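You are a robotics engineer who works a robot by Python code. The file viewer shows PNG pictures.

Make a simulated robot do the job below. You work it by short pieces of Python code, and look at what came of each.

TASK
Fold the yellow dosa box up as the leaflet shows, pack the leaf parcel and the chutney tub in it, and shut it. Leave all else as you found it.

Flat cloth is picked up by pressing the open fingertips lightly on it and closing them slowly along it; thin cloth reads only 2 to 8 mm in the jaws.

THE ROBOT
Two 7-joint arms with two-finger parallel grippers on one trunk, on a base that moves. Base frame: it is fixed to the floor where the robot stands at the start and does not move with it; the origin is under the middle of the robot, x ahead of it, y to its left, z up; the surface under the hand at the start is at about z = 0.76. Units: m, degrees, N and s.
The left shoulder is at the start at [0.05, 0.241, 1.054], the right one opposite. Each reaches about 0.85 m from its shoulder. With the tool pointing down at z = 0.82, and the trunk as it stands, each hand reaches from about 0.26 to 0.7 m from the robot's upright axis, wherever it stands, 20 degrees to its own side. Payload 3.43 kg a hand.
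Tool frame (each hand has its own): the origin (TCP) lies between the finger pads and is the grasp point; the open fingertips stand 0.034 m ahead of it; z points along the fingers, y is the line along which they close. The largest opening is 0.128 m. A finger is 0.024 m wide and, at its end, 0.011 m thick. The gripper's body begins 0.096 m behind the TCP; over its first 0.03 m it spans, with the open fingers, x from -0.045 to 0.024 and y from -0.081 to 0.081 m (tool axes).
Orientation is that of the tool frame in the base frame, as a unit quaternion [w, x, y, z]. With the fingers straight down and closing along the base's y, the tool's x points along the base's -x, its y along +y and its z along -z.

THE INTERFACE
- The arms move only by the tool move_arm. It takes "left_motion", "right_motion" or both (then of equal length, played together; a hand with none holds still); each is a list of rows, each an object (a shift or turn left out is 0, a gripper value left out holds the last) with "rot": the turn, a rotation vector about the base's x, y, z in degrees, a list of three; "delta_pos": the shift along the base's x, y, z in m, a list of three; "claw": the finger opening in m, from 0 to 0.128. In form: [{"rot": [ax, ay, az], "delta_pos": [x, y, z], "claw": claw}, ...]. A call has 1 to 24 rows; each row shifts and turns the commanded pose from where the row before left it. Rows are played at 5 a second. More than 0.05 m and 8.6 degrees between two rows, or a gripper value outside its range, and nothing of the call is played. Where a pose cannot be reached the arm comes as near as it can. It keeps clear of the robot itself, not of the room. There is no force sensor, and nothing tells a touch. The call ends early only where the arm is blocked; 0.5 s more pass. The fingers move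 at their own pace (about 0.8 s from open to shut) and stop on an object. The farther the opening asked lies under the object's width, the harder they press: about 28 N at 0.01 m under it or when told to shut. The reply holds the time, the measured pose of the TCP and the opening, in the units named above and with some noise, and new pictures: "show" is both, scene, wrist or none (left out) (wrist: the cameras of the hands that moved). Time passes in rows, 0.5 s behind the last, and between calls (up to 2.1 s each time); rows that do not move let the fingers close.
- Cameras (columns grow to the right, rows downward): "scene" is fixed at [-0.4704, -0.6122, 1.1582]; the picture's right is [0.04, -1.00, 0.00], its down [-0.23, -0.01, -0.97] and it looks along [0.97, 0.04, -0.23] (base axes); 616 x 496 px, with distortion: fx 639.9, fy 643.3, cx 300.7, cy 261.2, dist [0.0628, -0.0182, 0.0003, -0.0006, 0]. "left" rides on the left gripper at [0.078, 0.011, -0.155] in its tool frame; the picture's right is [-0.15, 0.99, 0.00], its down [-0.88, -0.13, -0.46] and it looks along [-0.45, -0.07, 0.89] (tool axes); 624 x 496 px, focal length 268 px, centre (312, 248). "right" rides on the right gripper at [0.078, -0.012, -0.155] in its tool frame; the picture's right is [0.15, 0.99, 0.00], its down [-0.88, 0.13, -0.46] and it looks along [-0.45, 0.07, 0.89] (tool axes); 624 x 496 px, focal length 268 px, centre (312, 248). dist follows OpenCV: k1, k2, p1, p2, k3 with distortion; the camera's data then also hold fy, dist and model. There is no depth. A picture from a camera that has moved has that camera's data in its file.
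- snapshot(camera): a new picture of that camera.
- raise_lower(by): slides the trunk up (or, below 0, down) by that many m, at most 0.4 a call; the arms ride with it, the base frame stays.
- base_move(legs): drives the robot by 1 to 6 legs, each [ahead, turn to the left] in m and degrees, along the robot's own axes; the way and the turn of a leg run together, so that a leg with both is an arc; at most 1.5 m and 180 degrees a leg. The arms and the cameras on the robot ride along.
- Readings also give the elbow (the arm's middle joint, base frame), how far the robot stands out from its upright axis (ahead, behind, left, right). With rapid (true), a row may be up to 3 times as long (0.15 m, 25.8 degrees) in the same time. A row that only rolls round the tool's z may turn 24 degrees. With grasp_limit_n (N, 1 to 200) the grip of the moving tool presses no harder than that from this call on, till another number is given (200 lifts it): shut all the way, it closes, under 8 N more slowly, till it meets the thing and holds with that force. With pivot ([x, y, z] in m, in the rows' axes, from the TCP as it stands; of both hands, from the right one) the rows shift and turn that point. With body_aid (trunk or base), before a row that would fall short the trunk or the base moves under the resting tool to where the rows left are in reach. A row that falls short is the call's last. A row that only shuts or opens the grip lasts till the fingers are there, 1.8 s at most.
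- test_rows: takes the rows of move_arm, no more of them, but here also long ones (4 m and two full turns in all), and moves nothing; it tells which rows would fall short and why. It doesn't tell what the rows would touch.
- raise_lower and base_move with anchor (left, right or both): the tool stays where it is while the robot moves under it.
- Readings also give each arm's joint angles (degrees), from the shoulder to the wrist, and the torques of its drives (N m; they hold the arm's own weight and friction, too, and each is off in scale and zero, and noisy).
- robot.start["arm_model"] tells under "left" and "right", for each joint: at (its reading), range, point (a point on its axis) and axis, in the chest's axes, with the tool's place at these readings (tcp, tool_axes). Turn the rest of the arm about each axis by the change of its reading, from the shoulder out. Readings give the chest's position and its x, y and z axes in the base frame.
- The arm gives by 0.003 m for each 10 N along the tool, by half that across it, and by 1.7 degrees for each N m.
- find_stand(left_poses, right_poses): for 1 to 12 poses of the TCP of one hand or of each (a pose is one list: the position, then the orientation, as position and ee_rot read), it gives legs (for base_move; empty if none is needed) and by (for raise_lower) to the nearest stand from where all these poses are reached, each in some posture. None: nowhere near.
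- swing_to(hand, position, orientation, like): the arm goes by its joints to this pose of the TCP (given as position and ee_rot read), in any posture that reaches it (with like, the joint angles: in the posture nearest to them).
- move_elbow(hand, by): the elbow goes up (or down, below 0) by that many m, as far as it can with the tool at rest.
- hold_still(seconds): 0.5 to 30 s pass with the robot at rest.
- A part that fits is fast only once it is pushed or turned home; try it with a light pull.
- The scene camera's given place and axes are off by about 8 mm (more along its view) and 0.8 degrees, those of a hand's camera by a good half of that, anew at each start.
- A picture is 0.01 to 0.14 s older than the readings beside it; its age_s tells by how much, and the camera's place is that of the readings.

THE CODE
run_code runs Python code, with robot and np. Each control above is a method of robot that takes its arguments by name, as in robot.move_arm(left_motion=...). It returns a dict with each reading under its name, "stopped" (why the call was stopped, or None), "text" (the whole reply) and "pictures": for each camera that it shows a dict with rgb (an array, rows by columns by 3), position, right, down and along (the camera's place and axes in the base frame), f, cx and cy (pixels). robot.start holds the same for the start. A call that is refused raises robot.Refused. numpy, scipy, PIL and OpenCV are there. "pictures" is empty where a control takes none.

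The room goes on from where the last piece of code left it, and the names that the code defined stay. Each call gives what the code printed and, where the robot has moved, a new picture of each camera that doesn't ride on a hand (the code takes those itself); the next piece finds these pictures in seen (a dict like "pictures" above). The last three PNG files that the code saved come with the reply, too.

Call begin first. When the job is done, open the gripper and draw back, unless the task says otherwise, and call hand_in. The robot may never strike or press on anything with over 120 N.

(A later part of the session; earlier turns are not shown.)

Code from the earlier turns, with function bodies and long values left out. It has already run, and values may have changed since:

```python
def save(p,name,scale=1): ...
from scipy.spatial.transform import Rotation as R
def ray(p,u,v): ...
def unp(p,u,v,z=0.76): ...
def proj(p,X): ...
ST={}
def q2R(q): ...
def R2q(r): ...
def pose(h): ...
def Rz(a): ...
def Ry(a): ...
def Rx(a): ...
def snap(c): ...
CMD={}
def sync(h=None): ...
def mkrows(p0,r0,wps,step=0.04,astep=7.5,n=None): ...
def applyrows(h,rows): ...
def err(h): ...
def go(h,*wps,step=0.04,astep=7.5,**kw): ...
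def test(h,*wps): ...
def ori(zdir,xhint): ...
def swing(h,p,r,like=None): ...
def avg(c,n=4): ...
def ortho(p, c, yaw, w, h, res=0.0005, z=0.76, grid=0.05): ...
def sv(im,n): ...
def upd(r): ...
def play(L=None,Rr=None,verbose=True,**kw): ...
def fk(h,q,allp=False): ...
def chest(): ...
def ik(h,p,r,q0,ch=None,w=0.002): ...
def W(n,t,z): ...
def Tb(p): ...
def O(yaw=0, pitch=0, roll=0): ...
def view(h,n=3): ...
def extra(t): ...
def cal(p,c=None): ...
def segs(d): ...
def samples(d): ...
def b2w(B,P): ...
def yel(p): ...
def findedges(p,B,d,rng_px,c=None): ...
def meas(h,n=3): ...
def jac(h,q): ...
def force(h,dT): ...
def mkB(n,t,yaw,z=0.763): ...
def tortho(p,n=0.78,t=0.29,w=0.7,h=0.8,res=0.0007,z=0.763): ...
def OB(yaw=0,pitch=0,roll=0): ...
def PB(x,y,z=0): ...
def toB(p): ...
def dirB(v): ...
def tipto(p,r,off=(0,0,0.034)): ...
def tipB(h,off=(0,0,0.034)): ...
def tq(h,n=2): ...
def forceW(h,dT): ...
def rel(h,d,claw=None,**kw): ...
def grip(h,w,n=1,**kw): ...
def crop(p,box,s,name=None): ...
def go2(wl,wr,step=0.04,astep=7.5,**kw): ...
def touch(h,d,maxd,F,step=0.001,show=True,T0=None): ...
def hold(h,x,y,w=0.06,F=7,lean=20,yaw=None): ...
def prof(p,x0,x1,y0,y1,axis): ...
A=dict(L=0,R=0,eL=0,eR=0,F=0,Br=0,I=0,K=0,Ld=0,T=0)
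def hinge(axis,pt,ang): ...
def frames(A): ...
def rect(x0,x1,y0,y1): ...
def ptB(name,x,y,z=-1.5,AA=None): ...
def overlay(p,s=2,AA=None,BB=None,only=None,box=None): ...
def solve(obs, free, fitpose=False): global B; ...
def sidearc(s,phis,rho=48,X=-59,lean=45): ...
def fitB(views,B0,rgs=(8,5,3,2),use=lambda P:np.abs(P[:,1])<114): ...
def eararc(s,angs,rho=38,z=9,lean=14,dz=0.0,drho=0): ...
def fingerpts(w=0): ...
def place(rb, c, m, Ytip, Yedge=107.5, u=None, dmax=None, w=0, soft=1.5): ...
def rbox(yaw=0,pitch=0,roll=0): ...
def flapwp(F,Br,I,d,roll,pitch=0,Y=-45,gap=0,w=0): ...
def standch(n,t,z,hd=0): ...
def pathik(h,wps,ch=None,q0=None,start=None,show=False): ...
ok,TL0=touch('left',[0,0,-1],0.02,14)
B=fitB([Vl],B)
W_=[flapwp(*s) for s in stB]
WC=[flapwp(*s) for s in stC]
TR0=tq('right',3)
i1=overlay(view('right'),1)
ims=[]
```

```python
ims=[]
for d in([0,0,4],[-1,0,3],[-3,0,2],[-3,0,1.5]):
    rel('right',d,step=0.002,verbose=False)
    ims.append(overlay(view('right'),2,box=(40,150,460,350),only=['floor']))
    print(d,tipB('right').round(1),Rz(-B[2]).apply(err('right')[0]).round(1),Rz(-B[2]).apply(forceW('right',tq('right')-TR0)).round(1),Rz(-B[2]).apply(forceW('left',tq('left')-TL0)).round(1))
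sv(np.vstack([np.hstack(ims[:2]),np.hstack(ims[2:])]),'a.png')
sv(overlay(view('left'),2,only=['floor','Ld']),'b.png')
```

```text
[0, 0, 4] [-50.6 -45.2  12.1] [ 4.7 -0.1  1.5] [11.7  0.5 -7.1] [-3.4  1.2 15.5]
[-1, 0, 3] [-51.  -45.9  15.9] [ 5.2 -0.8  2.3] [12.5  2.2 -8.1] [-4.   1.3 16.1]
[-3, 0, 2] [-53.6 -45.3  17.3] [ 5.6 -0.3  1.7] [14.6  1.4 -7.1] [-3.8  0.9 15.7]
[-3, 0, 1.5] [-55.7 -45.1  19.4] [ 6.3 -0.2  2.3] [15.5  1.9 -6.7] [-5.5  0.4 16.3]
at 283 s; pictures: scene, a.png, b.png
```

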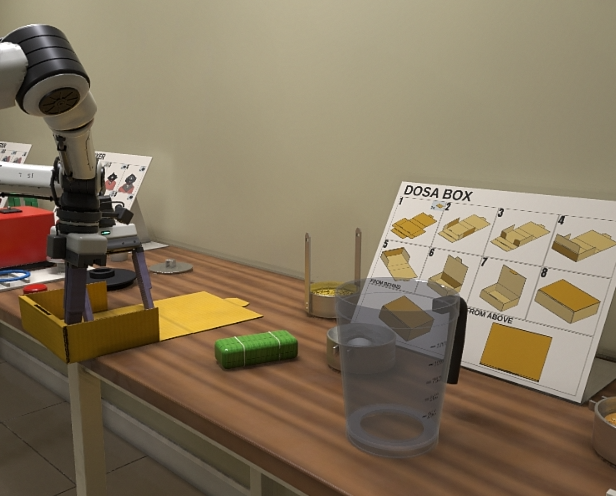

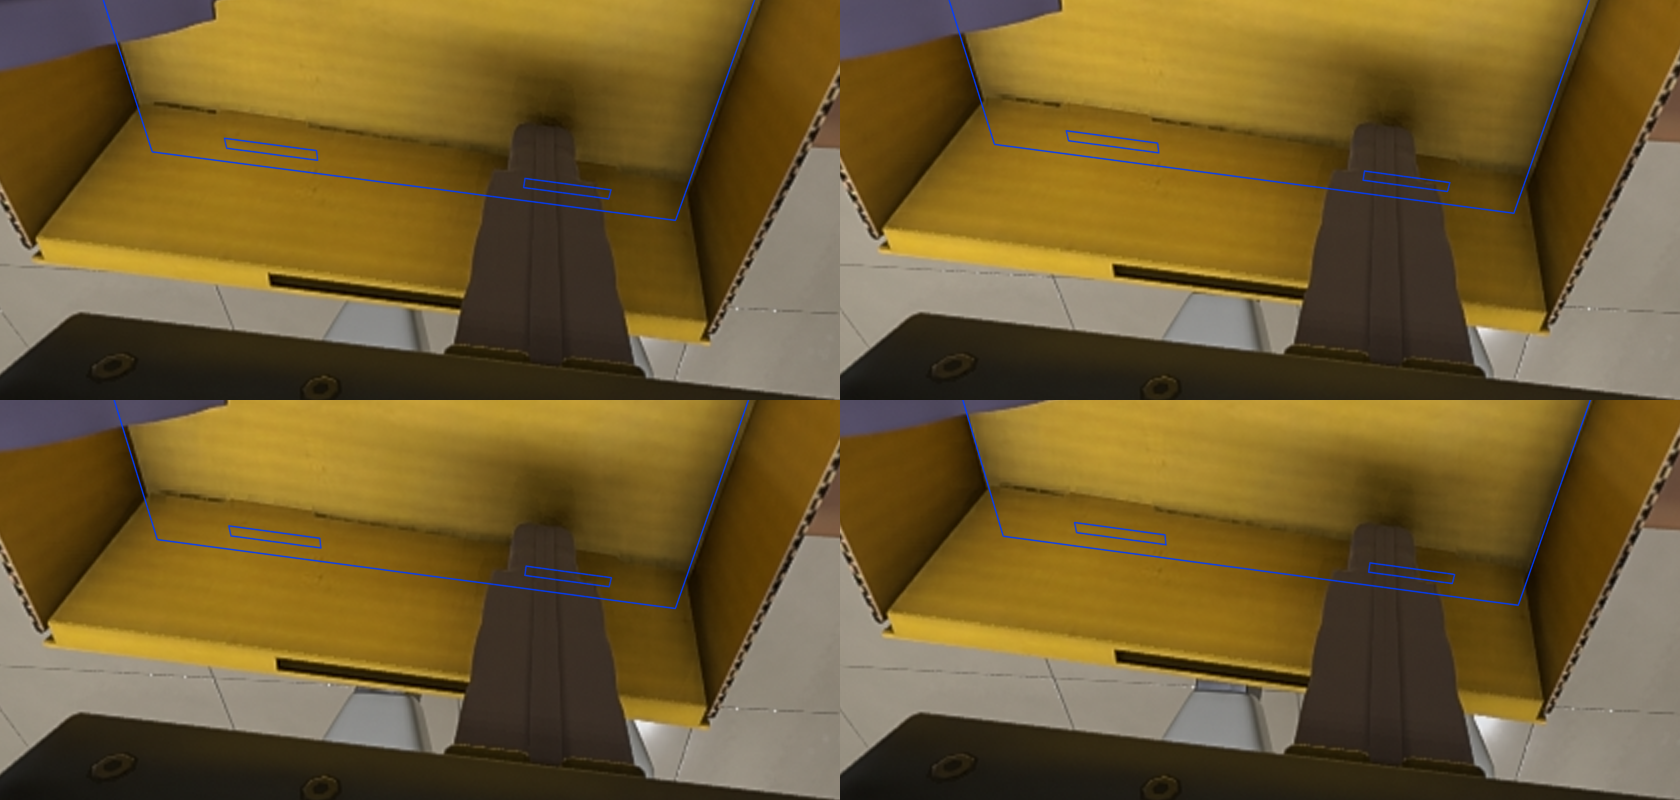

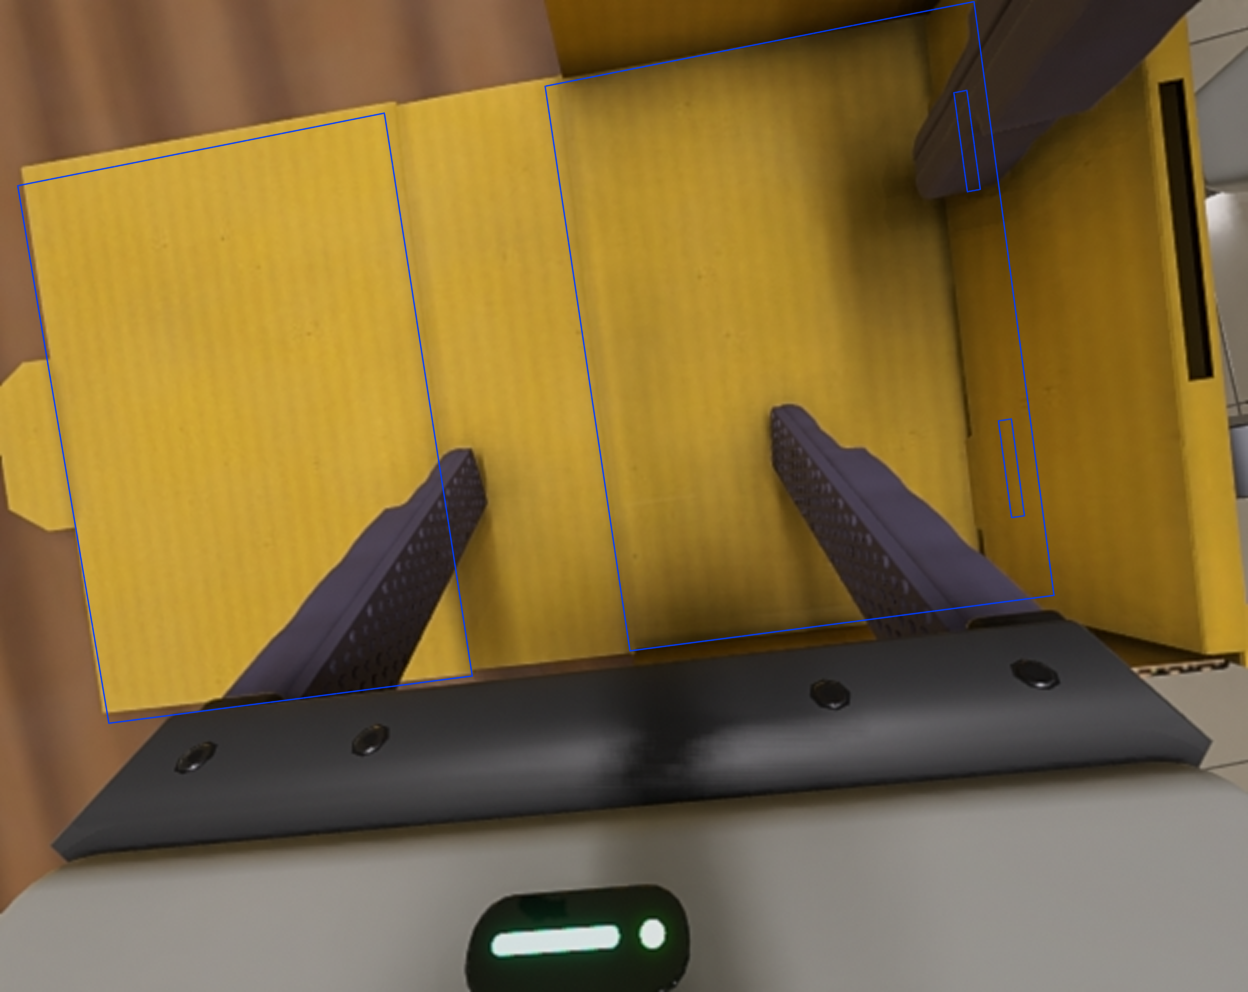

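```python
ims=[]
for d in([5,0,-1],[5,0,0],[5,0,0],[6,0,2]):
    rel('right',d,step=0.002,verbose=False)
    ims.append(overlay(view('right'),2,box=(40,150,460,350),only=['floor']))
    print(d,tipB('right').round(1),Rz(-B[2]).apply(err('right')[0]).round(1),Rz(-B[2]).apply(forceW('right',tq('right')-TR0)).round(1),Rz(-B[2]).apply(forceW('left',tq('left')-TL0)).round(1))
sv(np.vstack([np.hstack(ims[:2]),np.hstack(ims[2:])]),'a.png')
Vl=view('left');B=fitB([Vl],B,use=lambda P:(np.abs(P[:,1])<114)&(P[:,0]>80))
sv(overlay(Vl,2,only=['floor','Ld']),'b.png')
```

```text
[5, 0, -1] [-55.5 -45.5  17.9] [ 1.8 -0.5  1.8] [10.8  1.4 -6.5] [-5.7  0.8 15.9]
[5, 0, 0] [-53.7 -45.1  16.9] [-1.  -0.1  0.7] [ 7.4  1.2 -8.2] [-4.5  0.5 15.5]
[5, 0, 0] [-51.2 -45.5  17.5] [-3.4 -0.5  1.3] [ 7.3  2.7 -9.2] [-4.9  0.4 15.5]
[6, 0, 2] [-44.6 -45.   18.7] [-2.8 -0.   0.5] [ 7.   1.4 -8.4] [-4.6  0.5 15.2]
B n,t [0.5879 0.2785] yaw -6.36 res 0.14 69
at 287 s; pictures: scene, a.png, b.png
```

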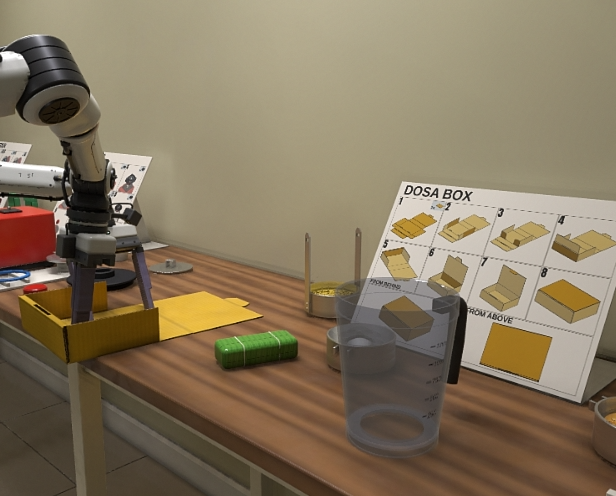

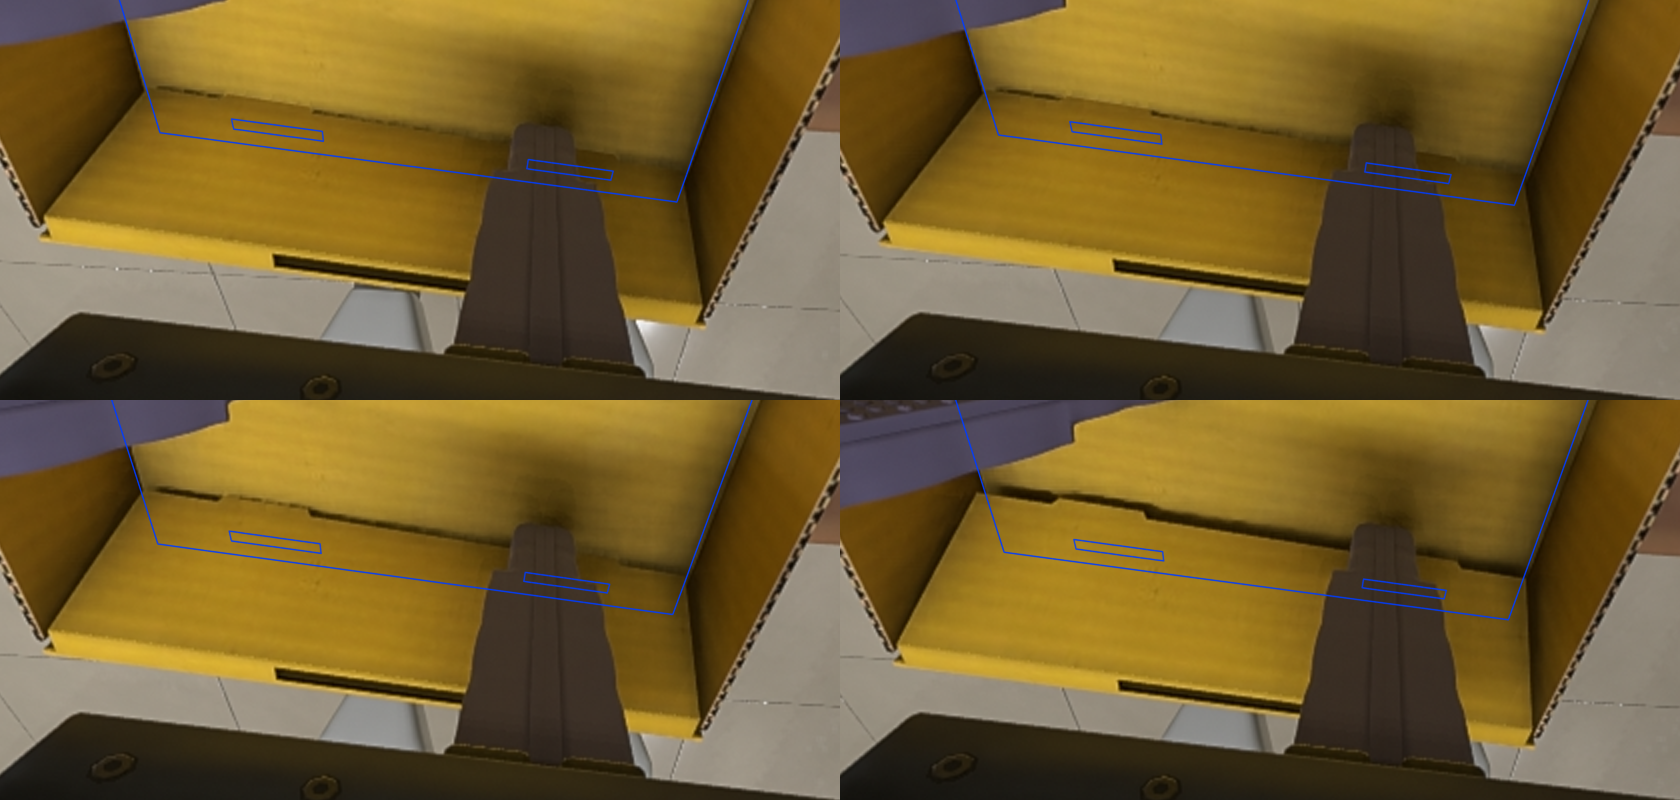

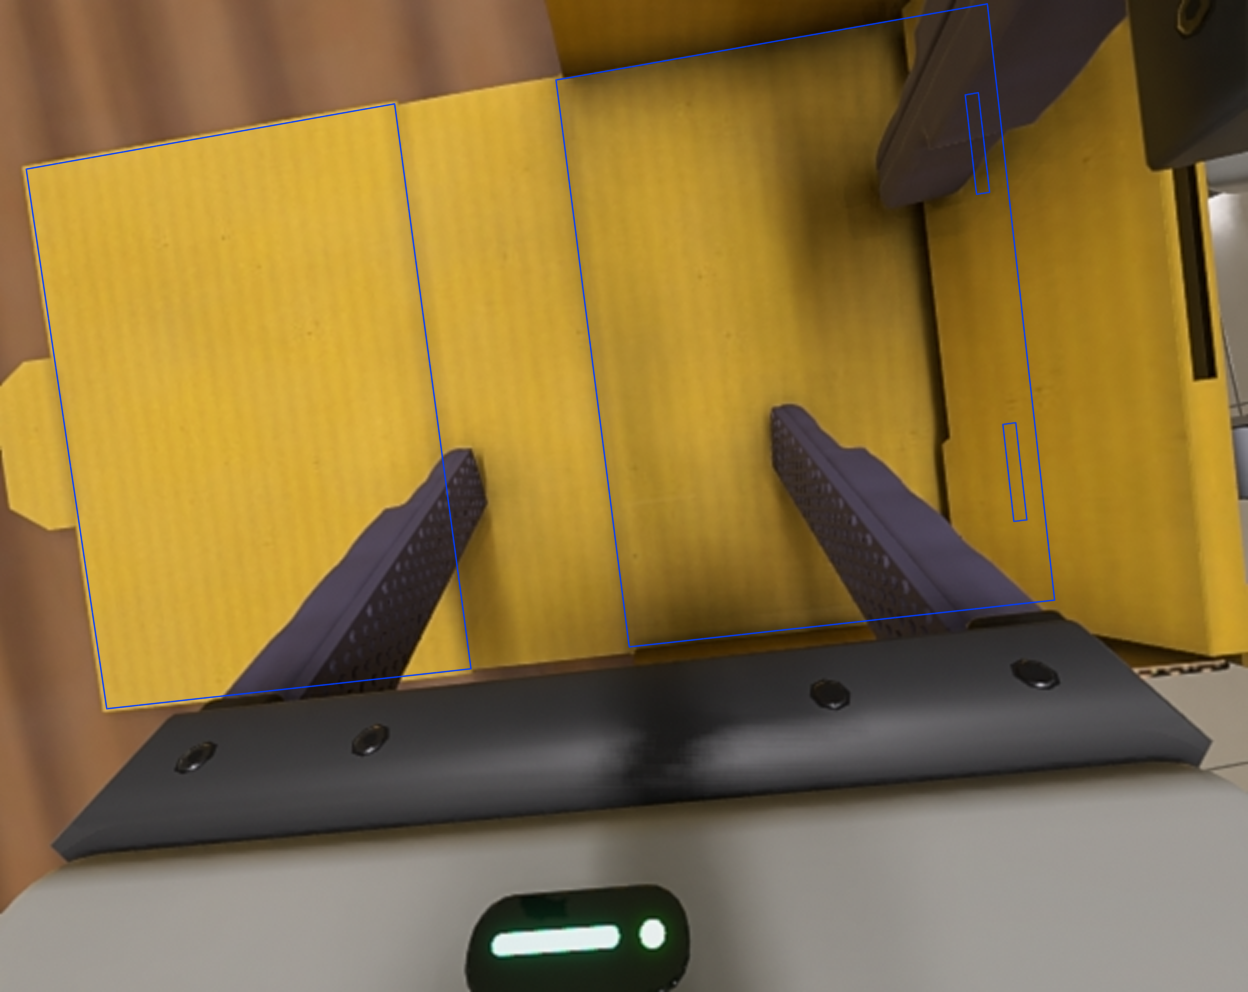

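```python
def tipcmd(h): p,r=CMD[h];return p+r.apply([0,0,.034])
def reori(h,r,**kw):
    t=tipcmd(h);r0=CMD[h][1];rv=(r*r0.inv()).as_rotvec();n=max(1,int(np.degrees(np.linalg.norm(rv))/6)+1)
    return go(h,*[(tipto(t,R.from_rotvec(rv*i/n)*r0),R.from_rotvec(rv*i/n)*r0) for i in range(1,n+1)],**kw)
rel('right',[-2,0,1])
reori('right',OB(180,-9,14))
i1=overlay(view('right'),1,only=['floor'])
rel('left',[0,0,5],step=0.002);rel('left',[0,0,6],step=0.002)
i2=overlay(view('right'),1,only=['floor'])
sv(np.hstack([i1,i2,overlay(view('left'),1,only=['floor','Ld'])]),'a.png');print(tipB('left'),tipB('right'))
```

```text
right pos [ 0.5607 -0.1953  0.8172] err mm [-2.5  1.8  1.4] deg [-0.1 -0.   0.1] open 0.0 t 287.2
right pos [ 0.5549 -0.2004  0.8141] err mm [-2.1  2.1 -0.7] deg [-0.1 -0.   0.1] open 0.0 t 288.2
left pos [ 0.7037 -0.2144  0.7986] err mm [-3.4 -1.2  2.8] deg [-0.2  0.2 -0.4] open 0.1096 t 289.0
left pos [ 0.7063 -0.2125  0.8012] err mm [-0.8  0.7 -0.6] deg [-0. -0. -0.] open 0.1097 t 289.9
[70.174  37.999   7.3884] [-43.4203 -45.9964  18.7658]
at 290 s; pictures: scene, a.png
```

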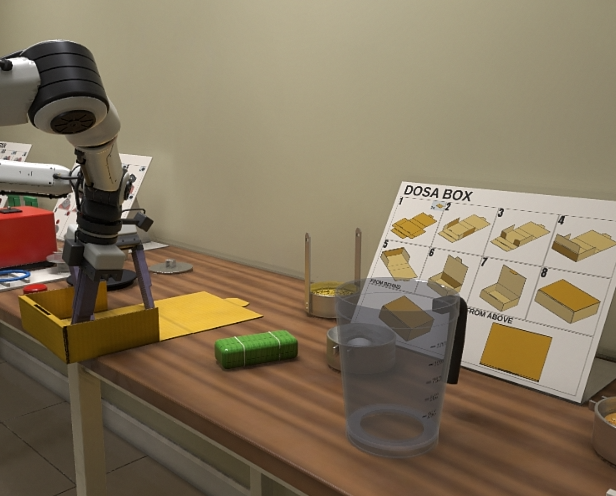

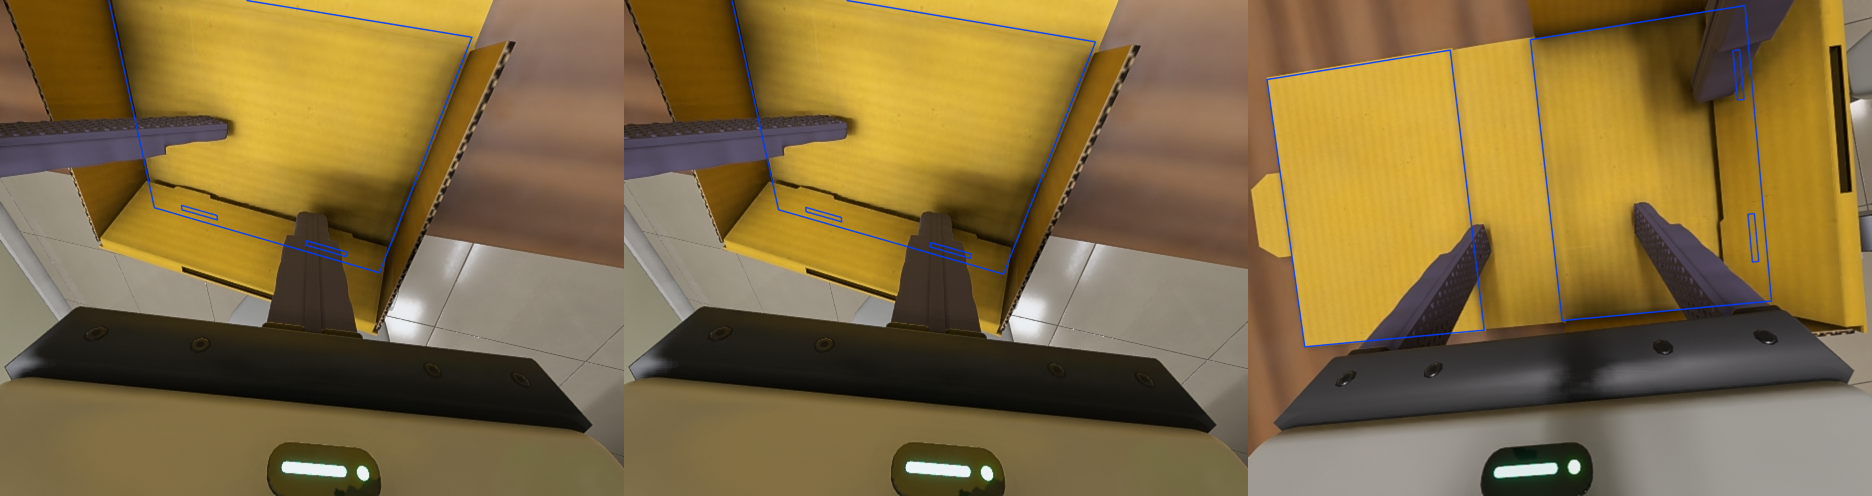

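```python
r=OB(90,0,-20)
wp=[(tipto(PB(72,50,85),OB(90,0,-25)),OB(90,0,-25),0.09),(tipto(PB(-68,55,85),r),r),(tipto(PB(-68,48,40),r),r)]
print(test('left',*wp))
go('left',*wp,step=0.025)
Vl=view('left');Vr=view('right')
sv(np.hstack([overlay(Vl,1.5,only=['floor','Br','K']),overlay(Vr,1.5,only=['floor','Br'])]),'a.png');print(tipB('left'),tipB('right'))
```

```text
every row is in reach
left pos [ 0.6204 -0.1012  0.8346] err mm [-1.   2.4 -0.3] deg [ 0.1  0.2 -0.1] open 0.0895 t 292.8
[-70.6466  48.7474  39.6643] [-43.4858 -46.0719  18.5658]
at 293 s; pictures: scene, a.png
```

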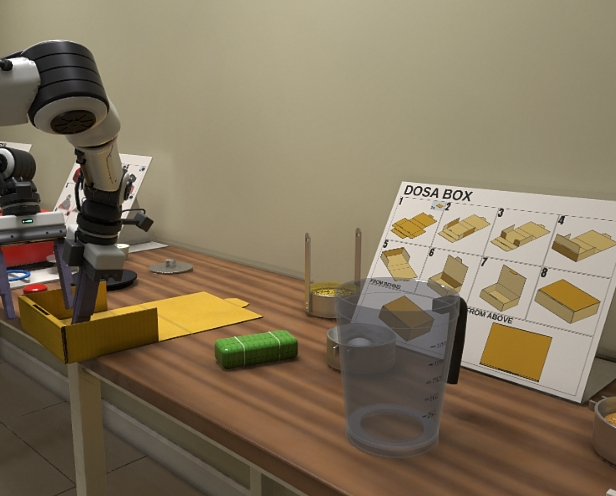

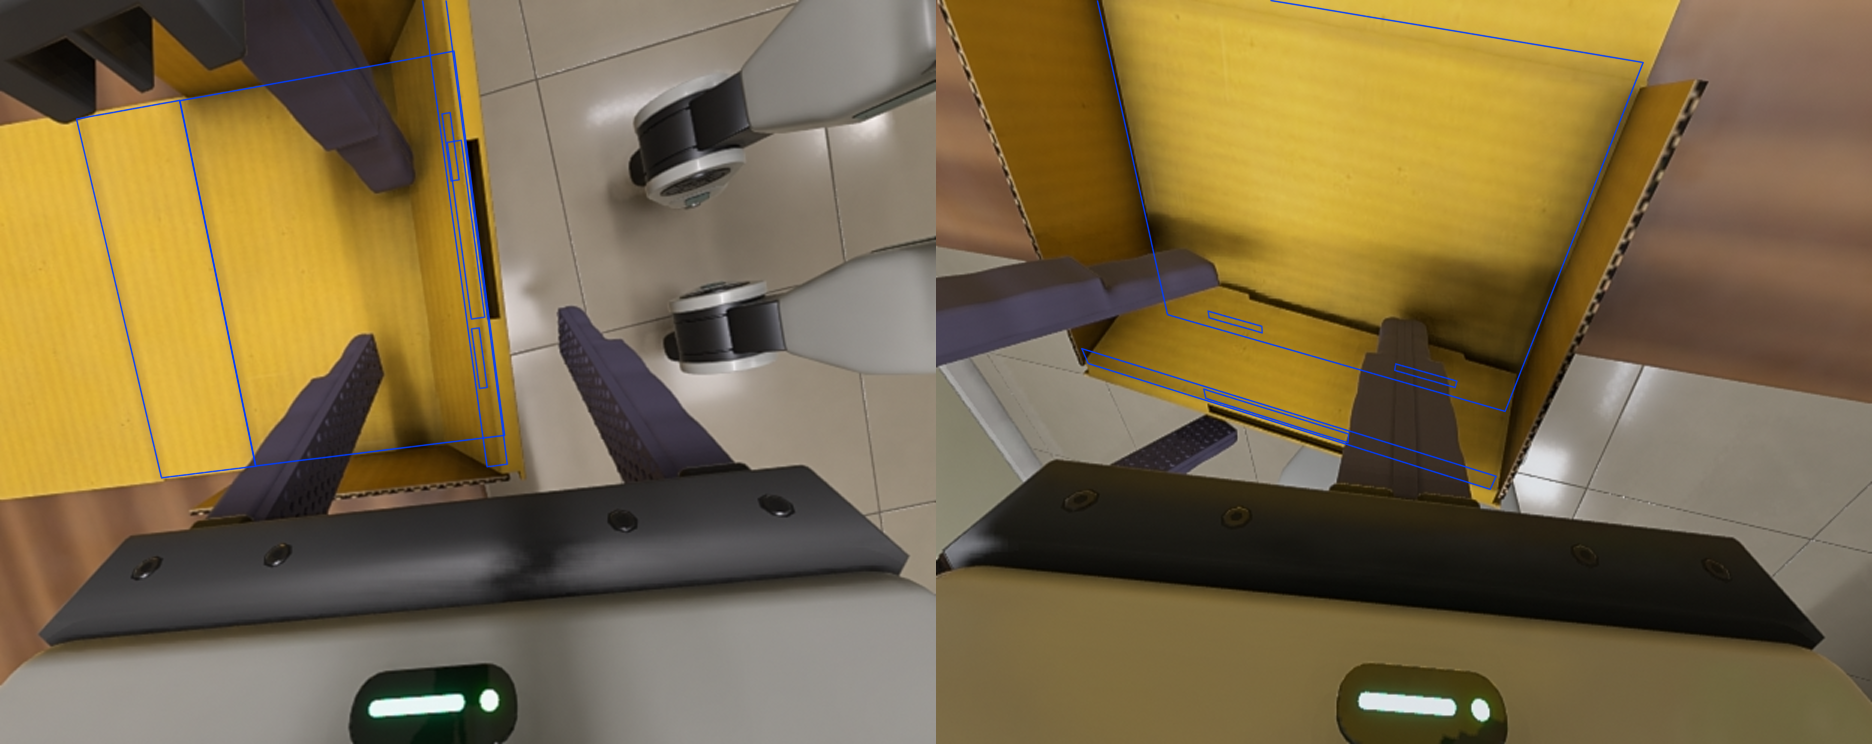

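```python
go('left',(tipto(PB(-70,42,11),r),r),step=0.01)
print(tipB('left'))
grip('left',0.06,grasp_limit_n=12);grip('left',0.046);i1=overlay(view('right'),1,only=['floor'])
grip('left',0.036)
Vl=view('left');Vr=view('right')
sv(np.hstack([i1,overlay(Vl,1,only=['floor','Br','K']),overlay(Vr,1,only=['floor','Br'])]),'a.png');print(tipB('left'),tipB('right'))
```

```text
left pos [ 0.6127 -0.1064  0.8077] err mm [-2.9 -0.4  1.8] deg [ 0.1  0.1 -0.1] open 0.0895 t 293.8
[-71.678   39.5603  12.7506]
left pos [ 0.6126 -0.1063  0.8078] err mm [-3.  -0.3  1.9] deg [ 0.1  0.1 -0.1] open 0.0615 t 295.8
left pos [ 0.6126 -0.1064  0.8079] err mm [-3.  -0.4  2. ] deg [-0.   0.  -0.1] open 0.046 t 297.0
left pos [ 0.6126 -0.1063  0.8079] err mm [-3.  -0.3  2. ] deg [-0.3 -0.1 -0. ] open 0.036 t 297.8
[-71.6309  39.4842  12.9749] [-44.1391 -45.618   17.9005]
at 298 s; pictures: scene, a.png
```

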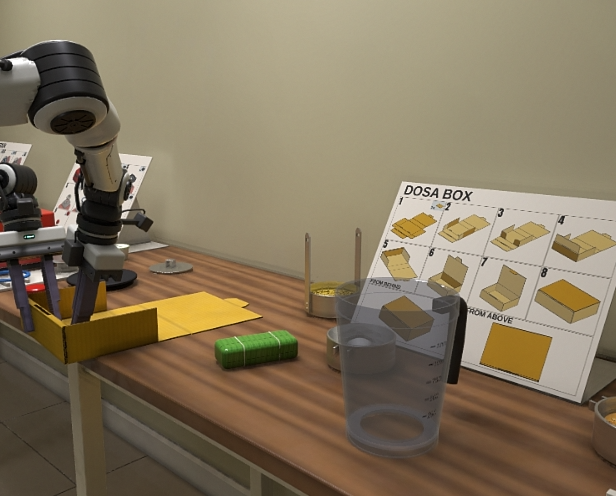

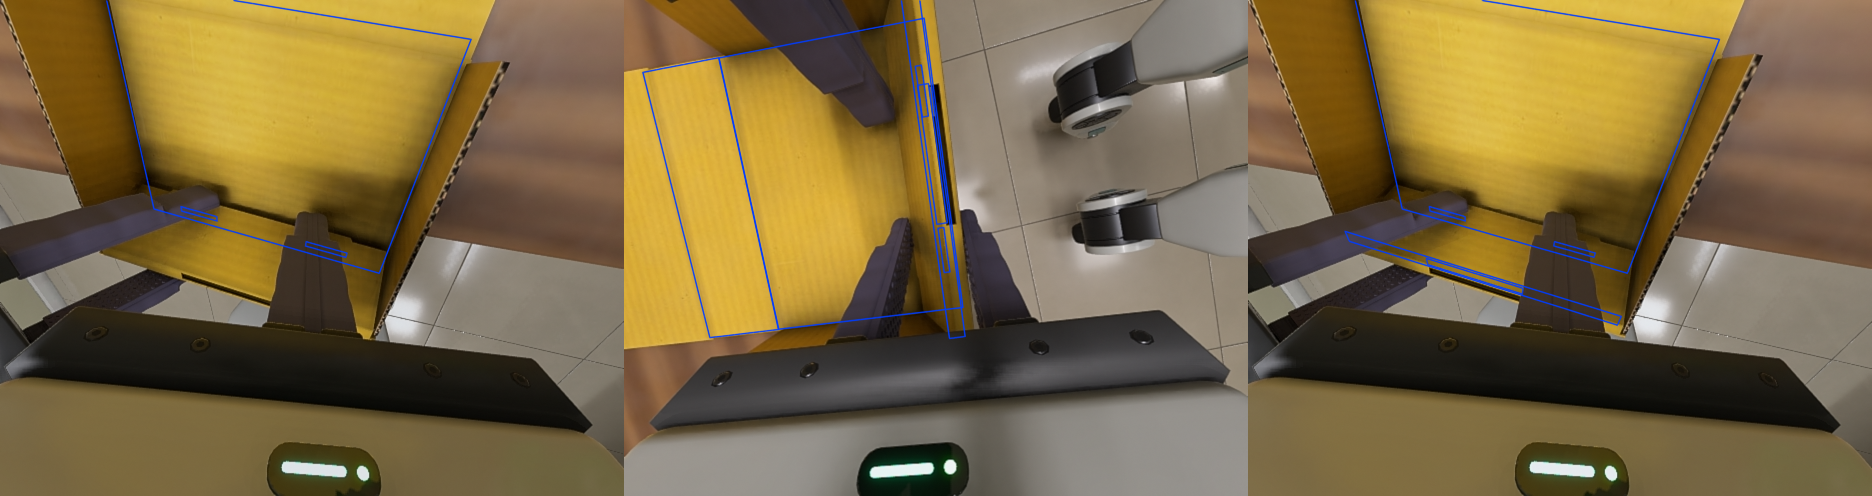

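```python
rel('right',[25,-5,15],step=0.008)
ims=[]
for w,f in((0.029,15),(0.023,20),(0.017,25)):
    grip('left',w,grasp_limit_n=f);Vr=view('right');ims.append(crop(Vr,(40,130,460,380),1.5))
Vl=view('left');ims.append(crop(Vl,(100,100,520,350),1.5))
sv(np.vstack([np.hstack(ims[:2]),np.hstack(ims[2:])]),'a.png');print(tipB('left'),tipB('right'))
```

```text
right pos [ 0.5696 -0.2246  0.8296] err mm [ 0.   0.1 -0.2] deg [-0.1  0.3  0.2] open 0.0 t 299.1
left pos [ 0.6126 -0.1061  0.8078] err mm [-3.  -0.1  1.9] deg [-0.4 -0.3 -0.1] open 0.0298 t 299.8
left pos [ 0.613  -0.106   0.8078] err mm [-2.6  0.   1.9] deg [-0.8 -0.7  0. ] open 0.0267 t 300.7
left pos [ 0.6131 -0.1062  0.8082] err mm [-2.5 -0.2  2.3] deg [-1.  -0.8  0.1] open 0.0244 t 301.1
[-70.7943  39.9836  13.2621] [-16.0669 -50.8344  34.1619]
at 301 s; pictures: scene, a.png
```

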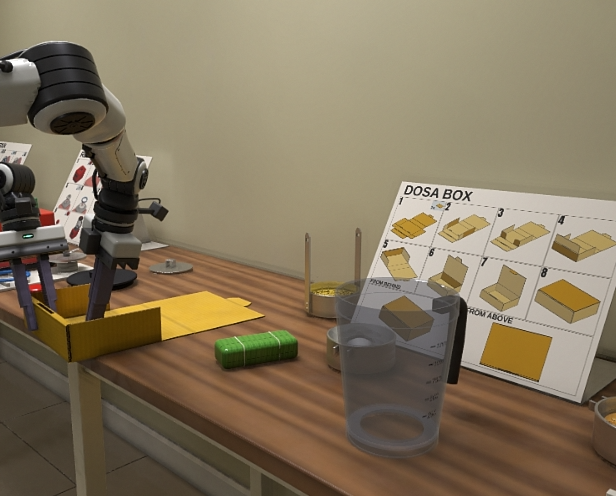

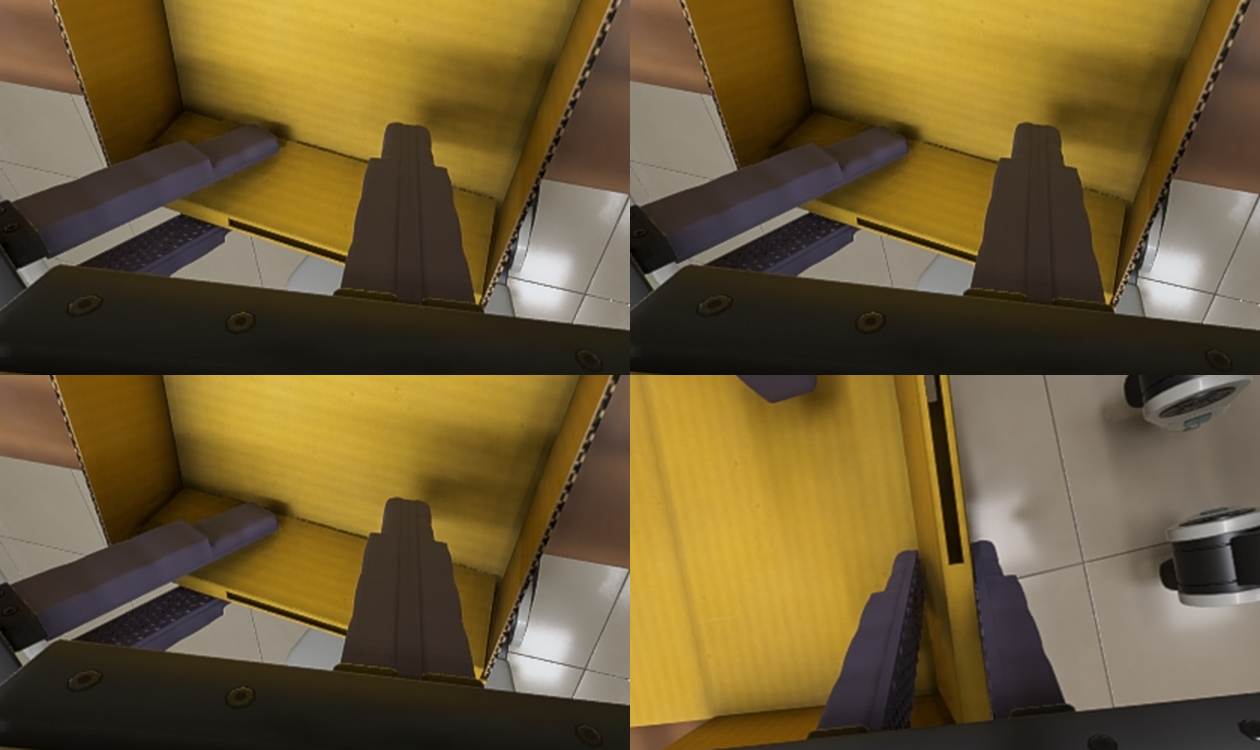

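```python
ims=[]
grip('left',0.006,grasp_limit_n=30);upd(robot.hold_still(seconds=1));print(ST['left_opening'],err('left'))
Vr=view('right');Vl=view('left')
sv(np.vstack([crop(Vr,(40,130,460,380),2.5),crop(Vl,(100,100,520,350),2.5)]),'a.png');print(tipB('left'),tipB('right'))
```

```text
left pos [ 0.6133 -0.1055  0.8082] err mm [-2.3  0.5  2.3] deg [-0.9 -0.8 -0.1] open 0.0226 t 301.7
0.0222 (array([-2.2036,  0.5244,  2.1505]), array([-0.8035, -0.6522, -0.1354]))
[-71.2909  40.6595  13.1623] [-16.0669 -50.8344  34.2619]
at 303 s; pictures: scene, a.png
```

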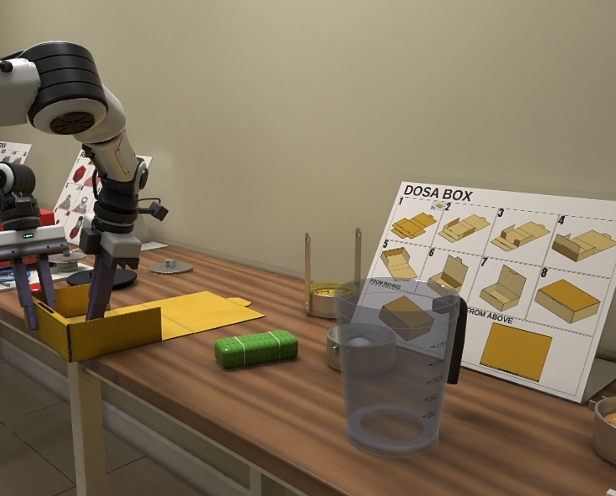

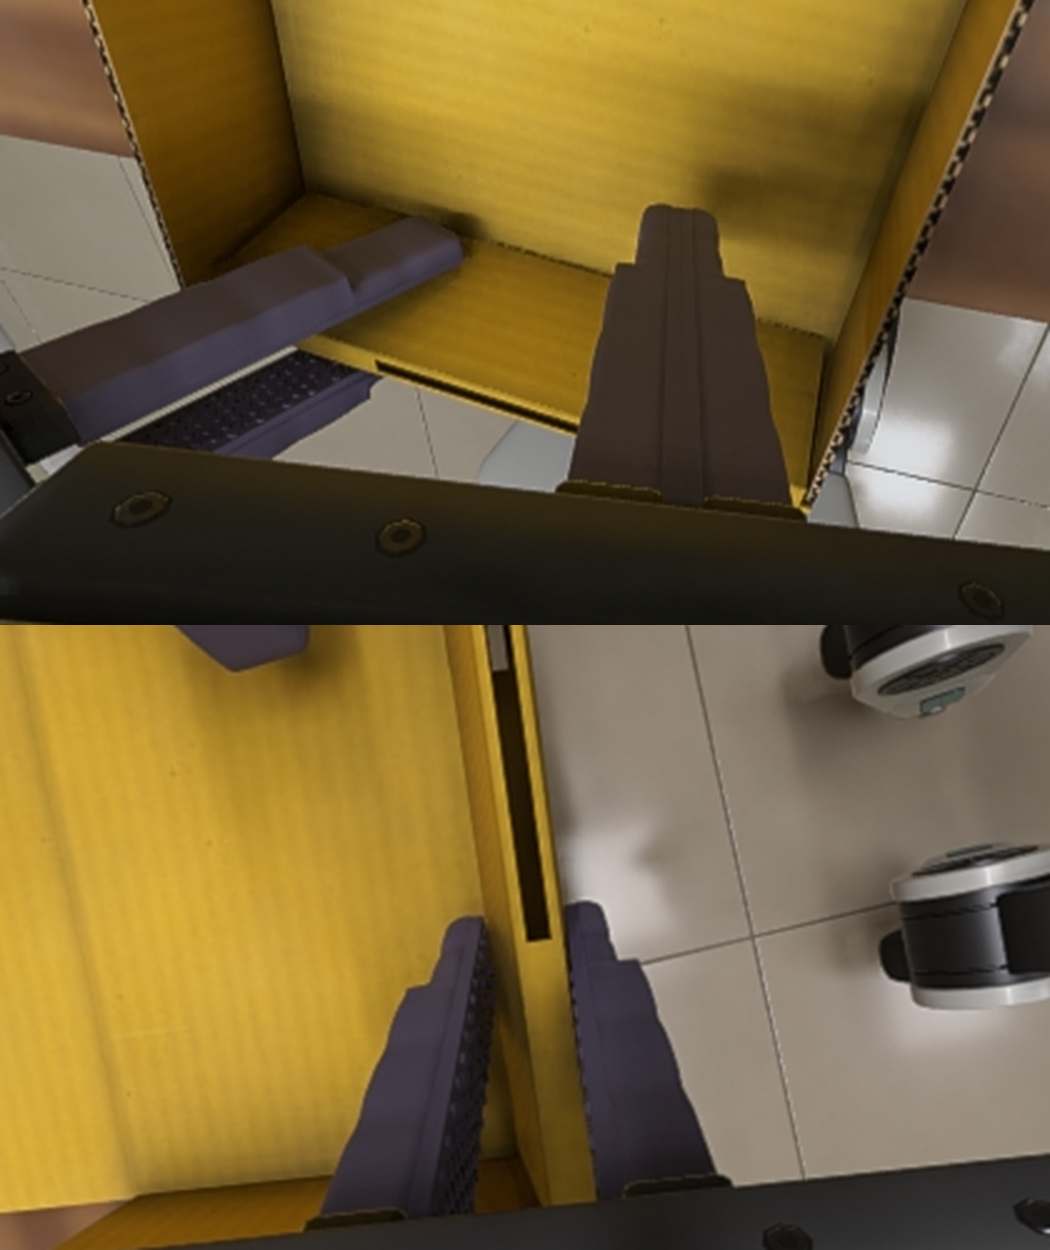

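```python
for i in range(4):
    w=ST['left_opening']
    grip('left',w+0.0035,verbose=False);a=ST['left_opening']
    grip('left',0.004,verbose=False);print(a,ST['left_opening'],err('left')[1].round(1))
Vr=view('right');Vl=view('left')
sv(np.vstack([crop(Vr,(40,130,460,380),2.5),crop(Vl,(100,100,520,350),2.5)]),'a.png');print(tipB('left'),tipB('right'))
```

```text
0.0266 0.0114 [-0.6 -0.6 -0.2]
0.0151 0.011 [-0.2 -0.3 -0.3]
0.0131 0.0106 [-0.3 -0.1 -0.1]
0.0138 0.0108 [-0.3 -0.1 -0.1]
[-71.6967  41.2485  11.5763] [-15.882  -50.7864  33.9846]
at 311 s; pictures: scene, a.png
```

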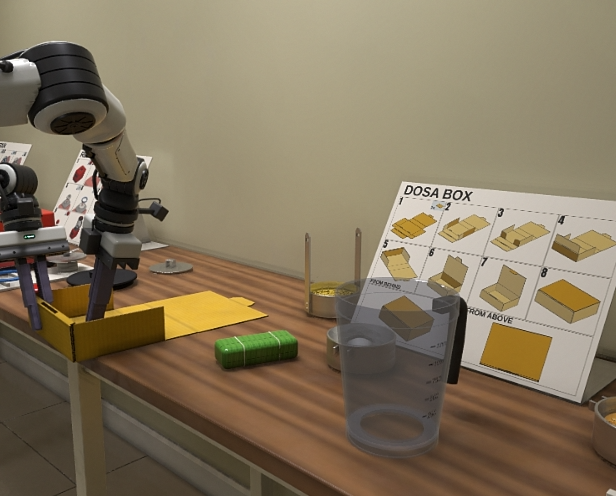

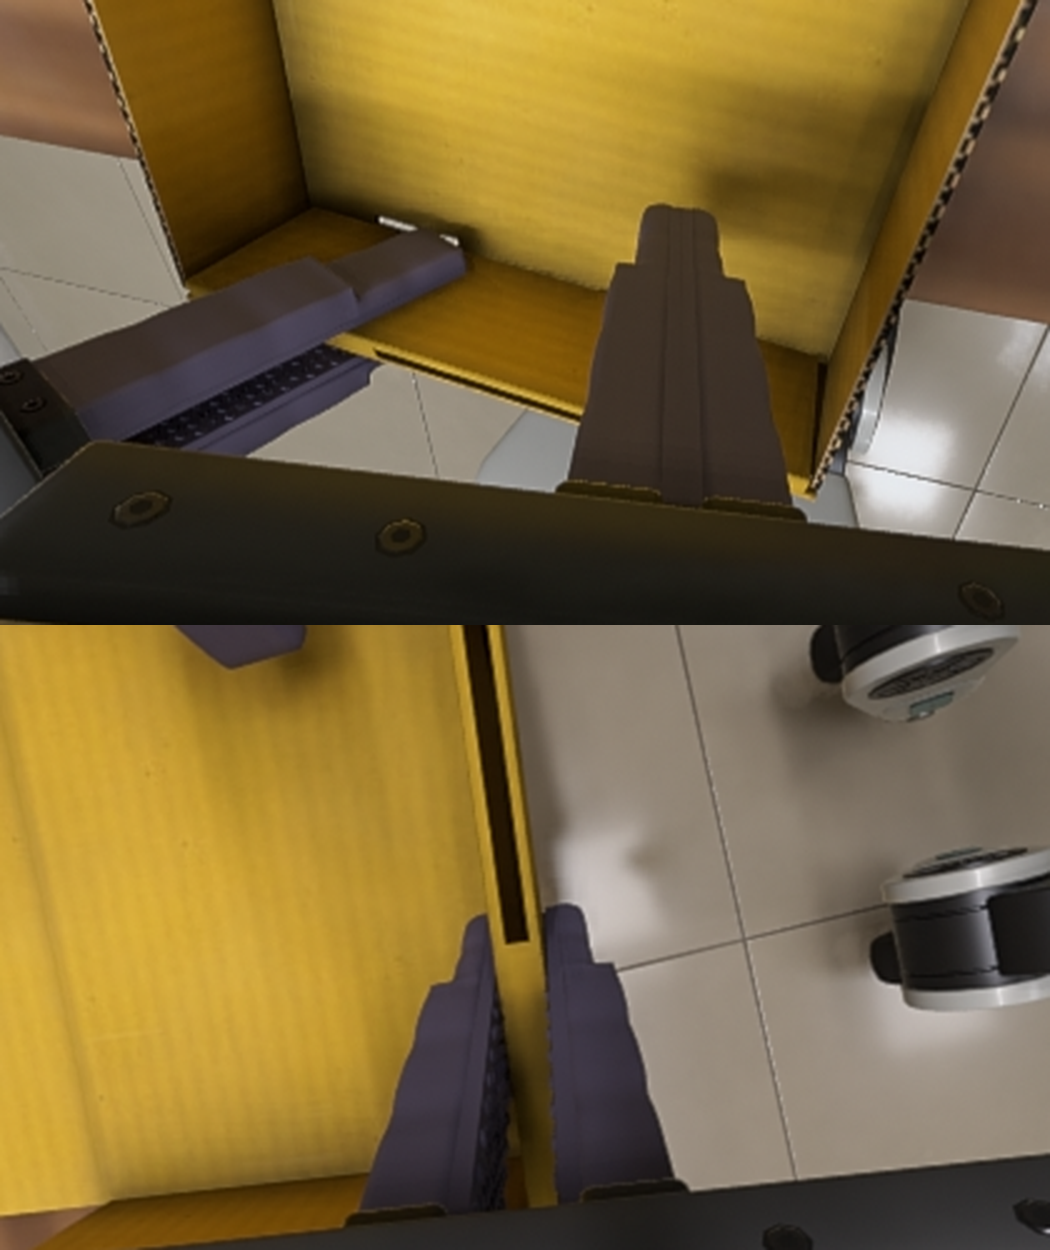

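```python
ims=[]
for w in(0.016,0.021,0.028):
    grip('left',w);ims.append(crop(view('right'),(40,130,460,380),1.8))
ims.append(crop(view('left'),(100,100,520,350),1.8))
sv(np.vstack([np.hstack(ims[:2]),np.hstack(ims[2:])]),'a.png')
```

```text
left pos [ 0.6139 -0.1051  0.8065] err mm [-1.7  0.9  0.6] deg [-0.3 -0.1 -0.1] open 0.0157 t 312.4
left pos [ 0.6139 -0.1051  0.8065] err mm [-1.7  0.9  0.6] deg [-0.3 -0.1 -0.1] open 0.0211 t 313.0
left pos [ 0.6139 -0.1051  0.8065] err mm [-1.7  0.9  0.6] deg [-0.3 -0.1 -0.1] open 0.0278 t 313.6
at 314 s; pictures: scene, a.png
```

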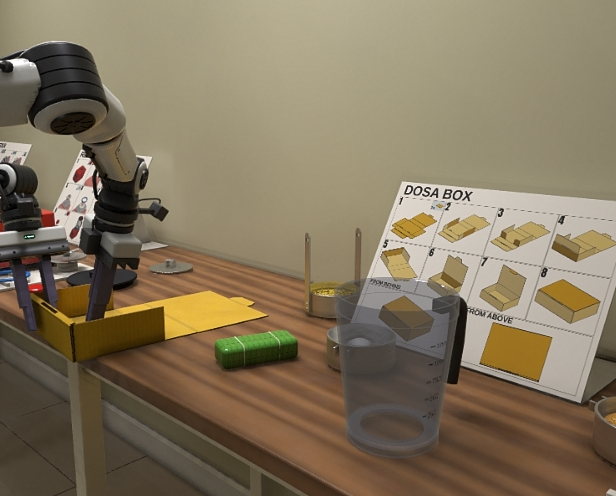

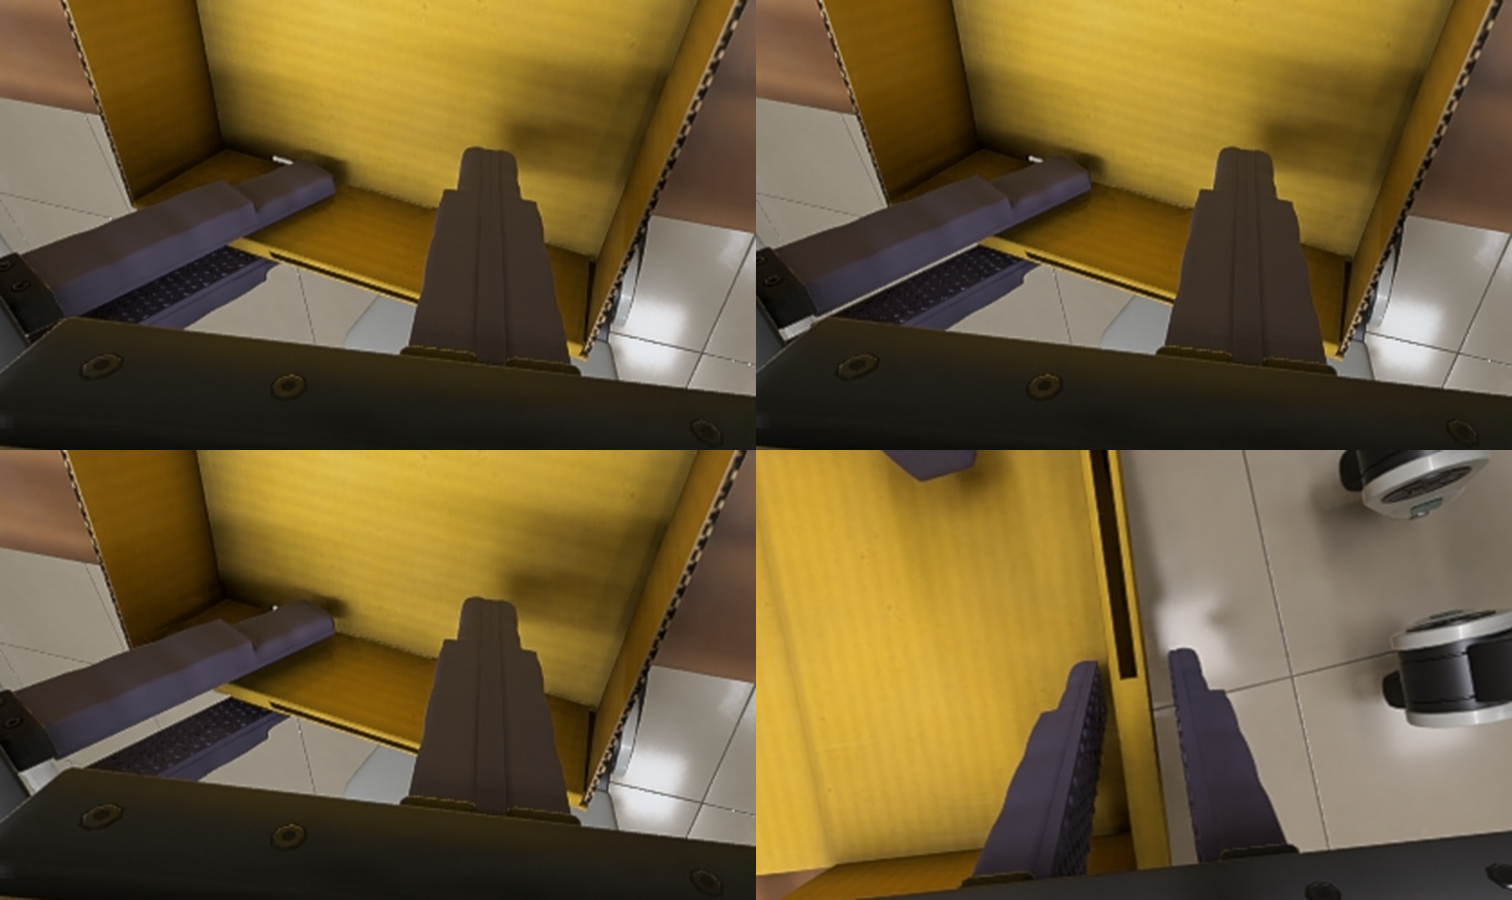

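```python
A.update(F=90,Br=90,I=90,eL=90,eR=90)
rel('right',[10,0,80])
go('right',(W(0.62,0.12,0.98),O(-130,0,8),0.128))
V1=view('right')
go('right',(W(0.64,0.0,0.97),O(-170,0,0)))
V2=view('right')
B=fitB([V1,view('left')],B,rgs=(14,8,4,2),use=lambda P:(np.abs(P[:,1])<114)&(P[:,0]>80))
sv(np.hstack([overlay(V1,1.5),overlay(V2,1.5)]),'a.png')
sv(tortho(V2,0.72,0.0,0.6,0.5,0.0006,z=0.80),'b.png')
```

```text
right pos [ 0.5757 -0.23    0.909 ] err mm [-0.4  2.2 -0.8] deg [-0. -0. -0.] open 0.0 t 314.7
right pos [ 0.538  -0.3304  0.9795] err mm [ 1.   1.9 -0.5] deg [0.1 0.  0.2] open 0.1278 t 316.9
right pos [ 0.4706 -0.4348  0.9684] err mm [ 0.3 -0.8 -1.6] deg [0.3 0.  0.2] open 0.1278 t 318.5
B n,t [0.597  0.2778] yaw -7.44 res 0.36 70
at 318 s; pictures: scene, a.png, b.png
```

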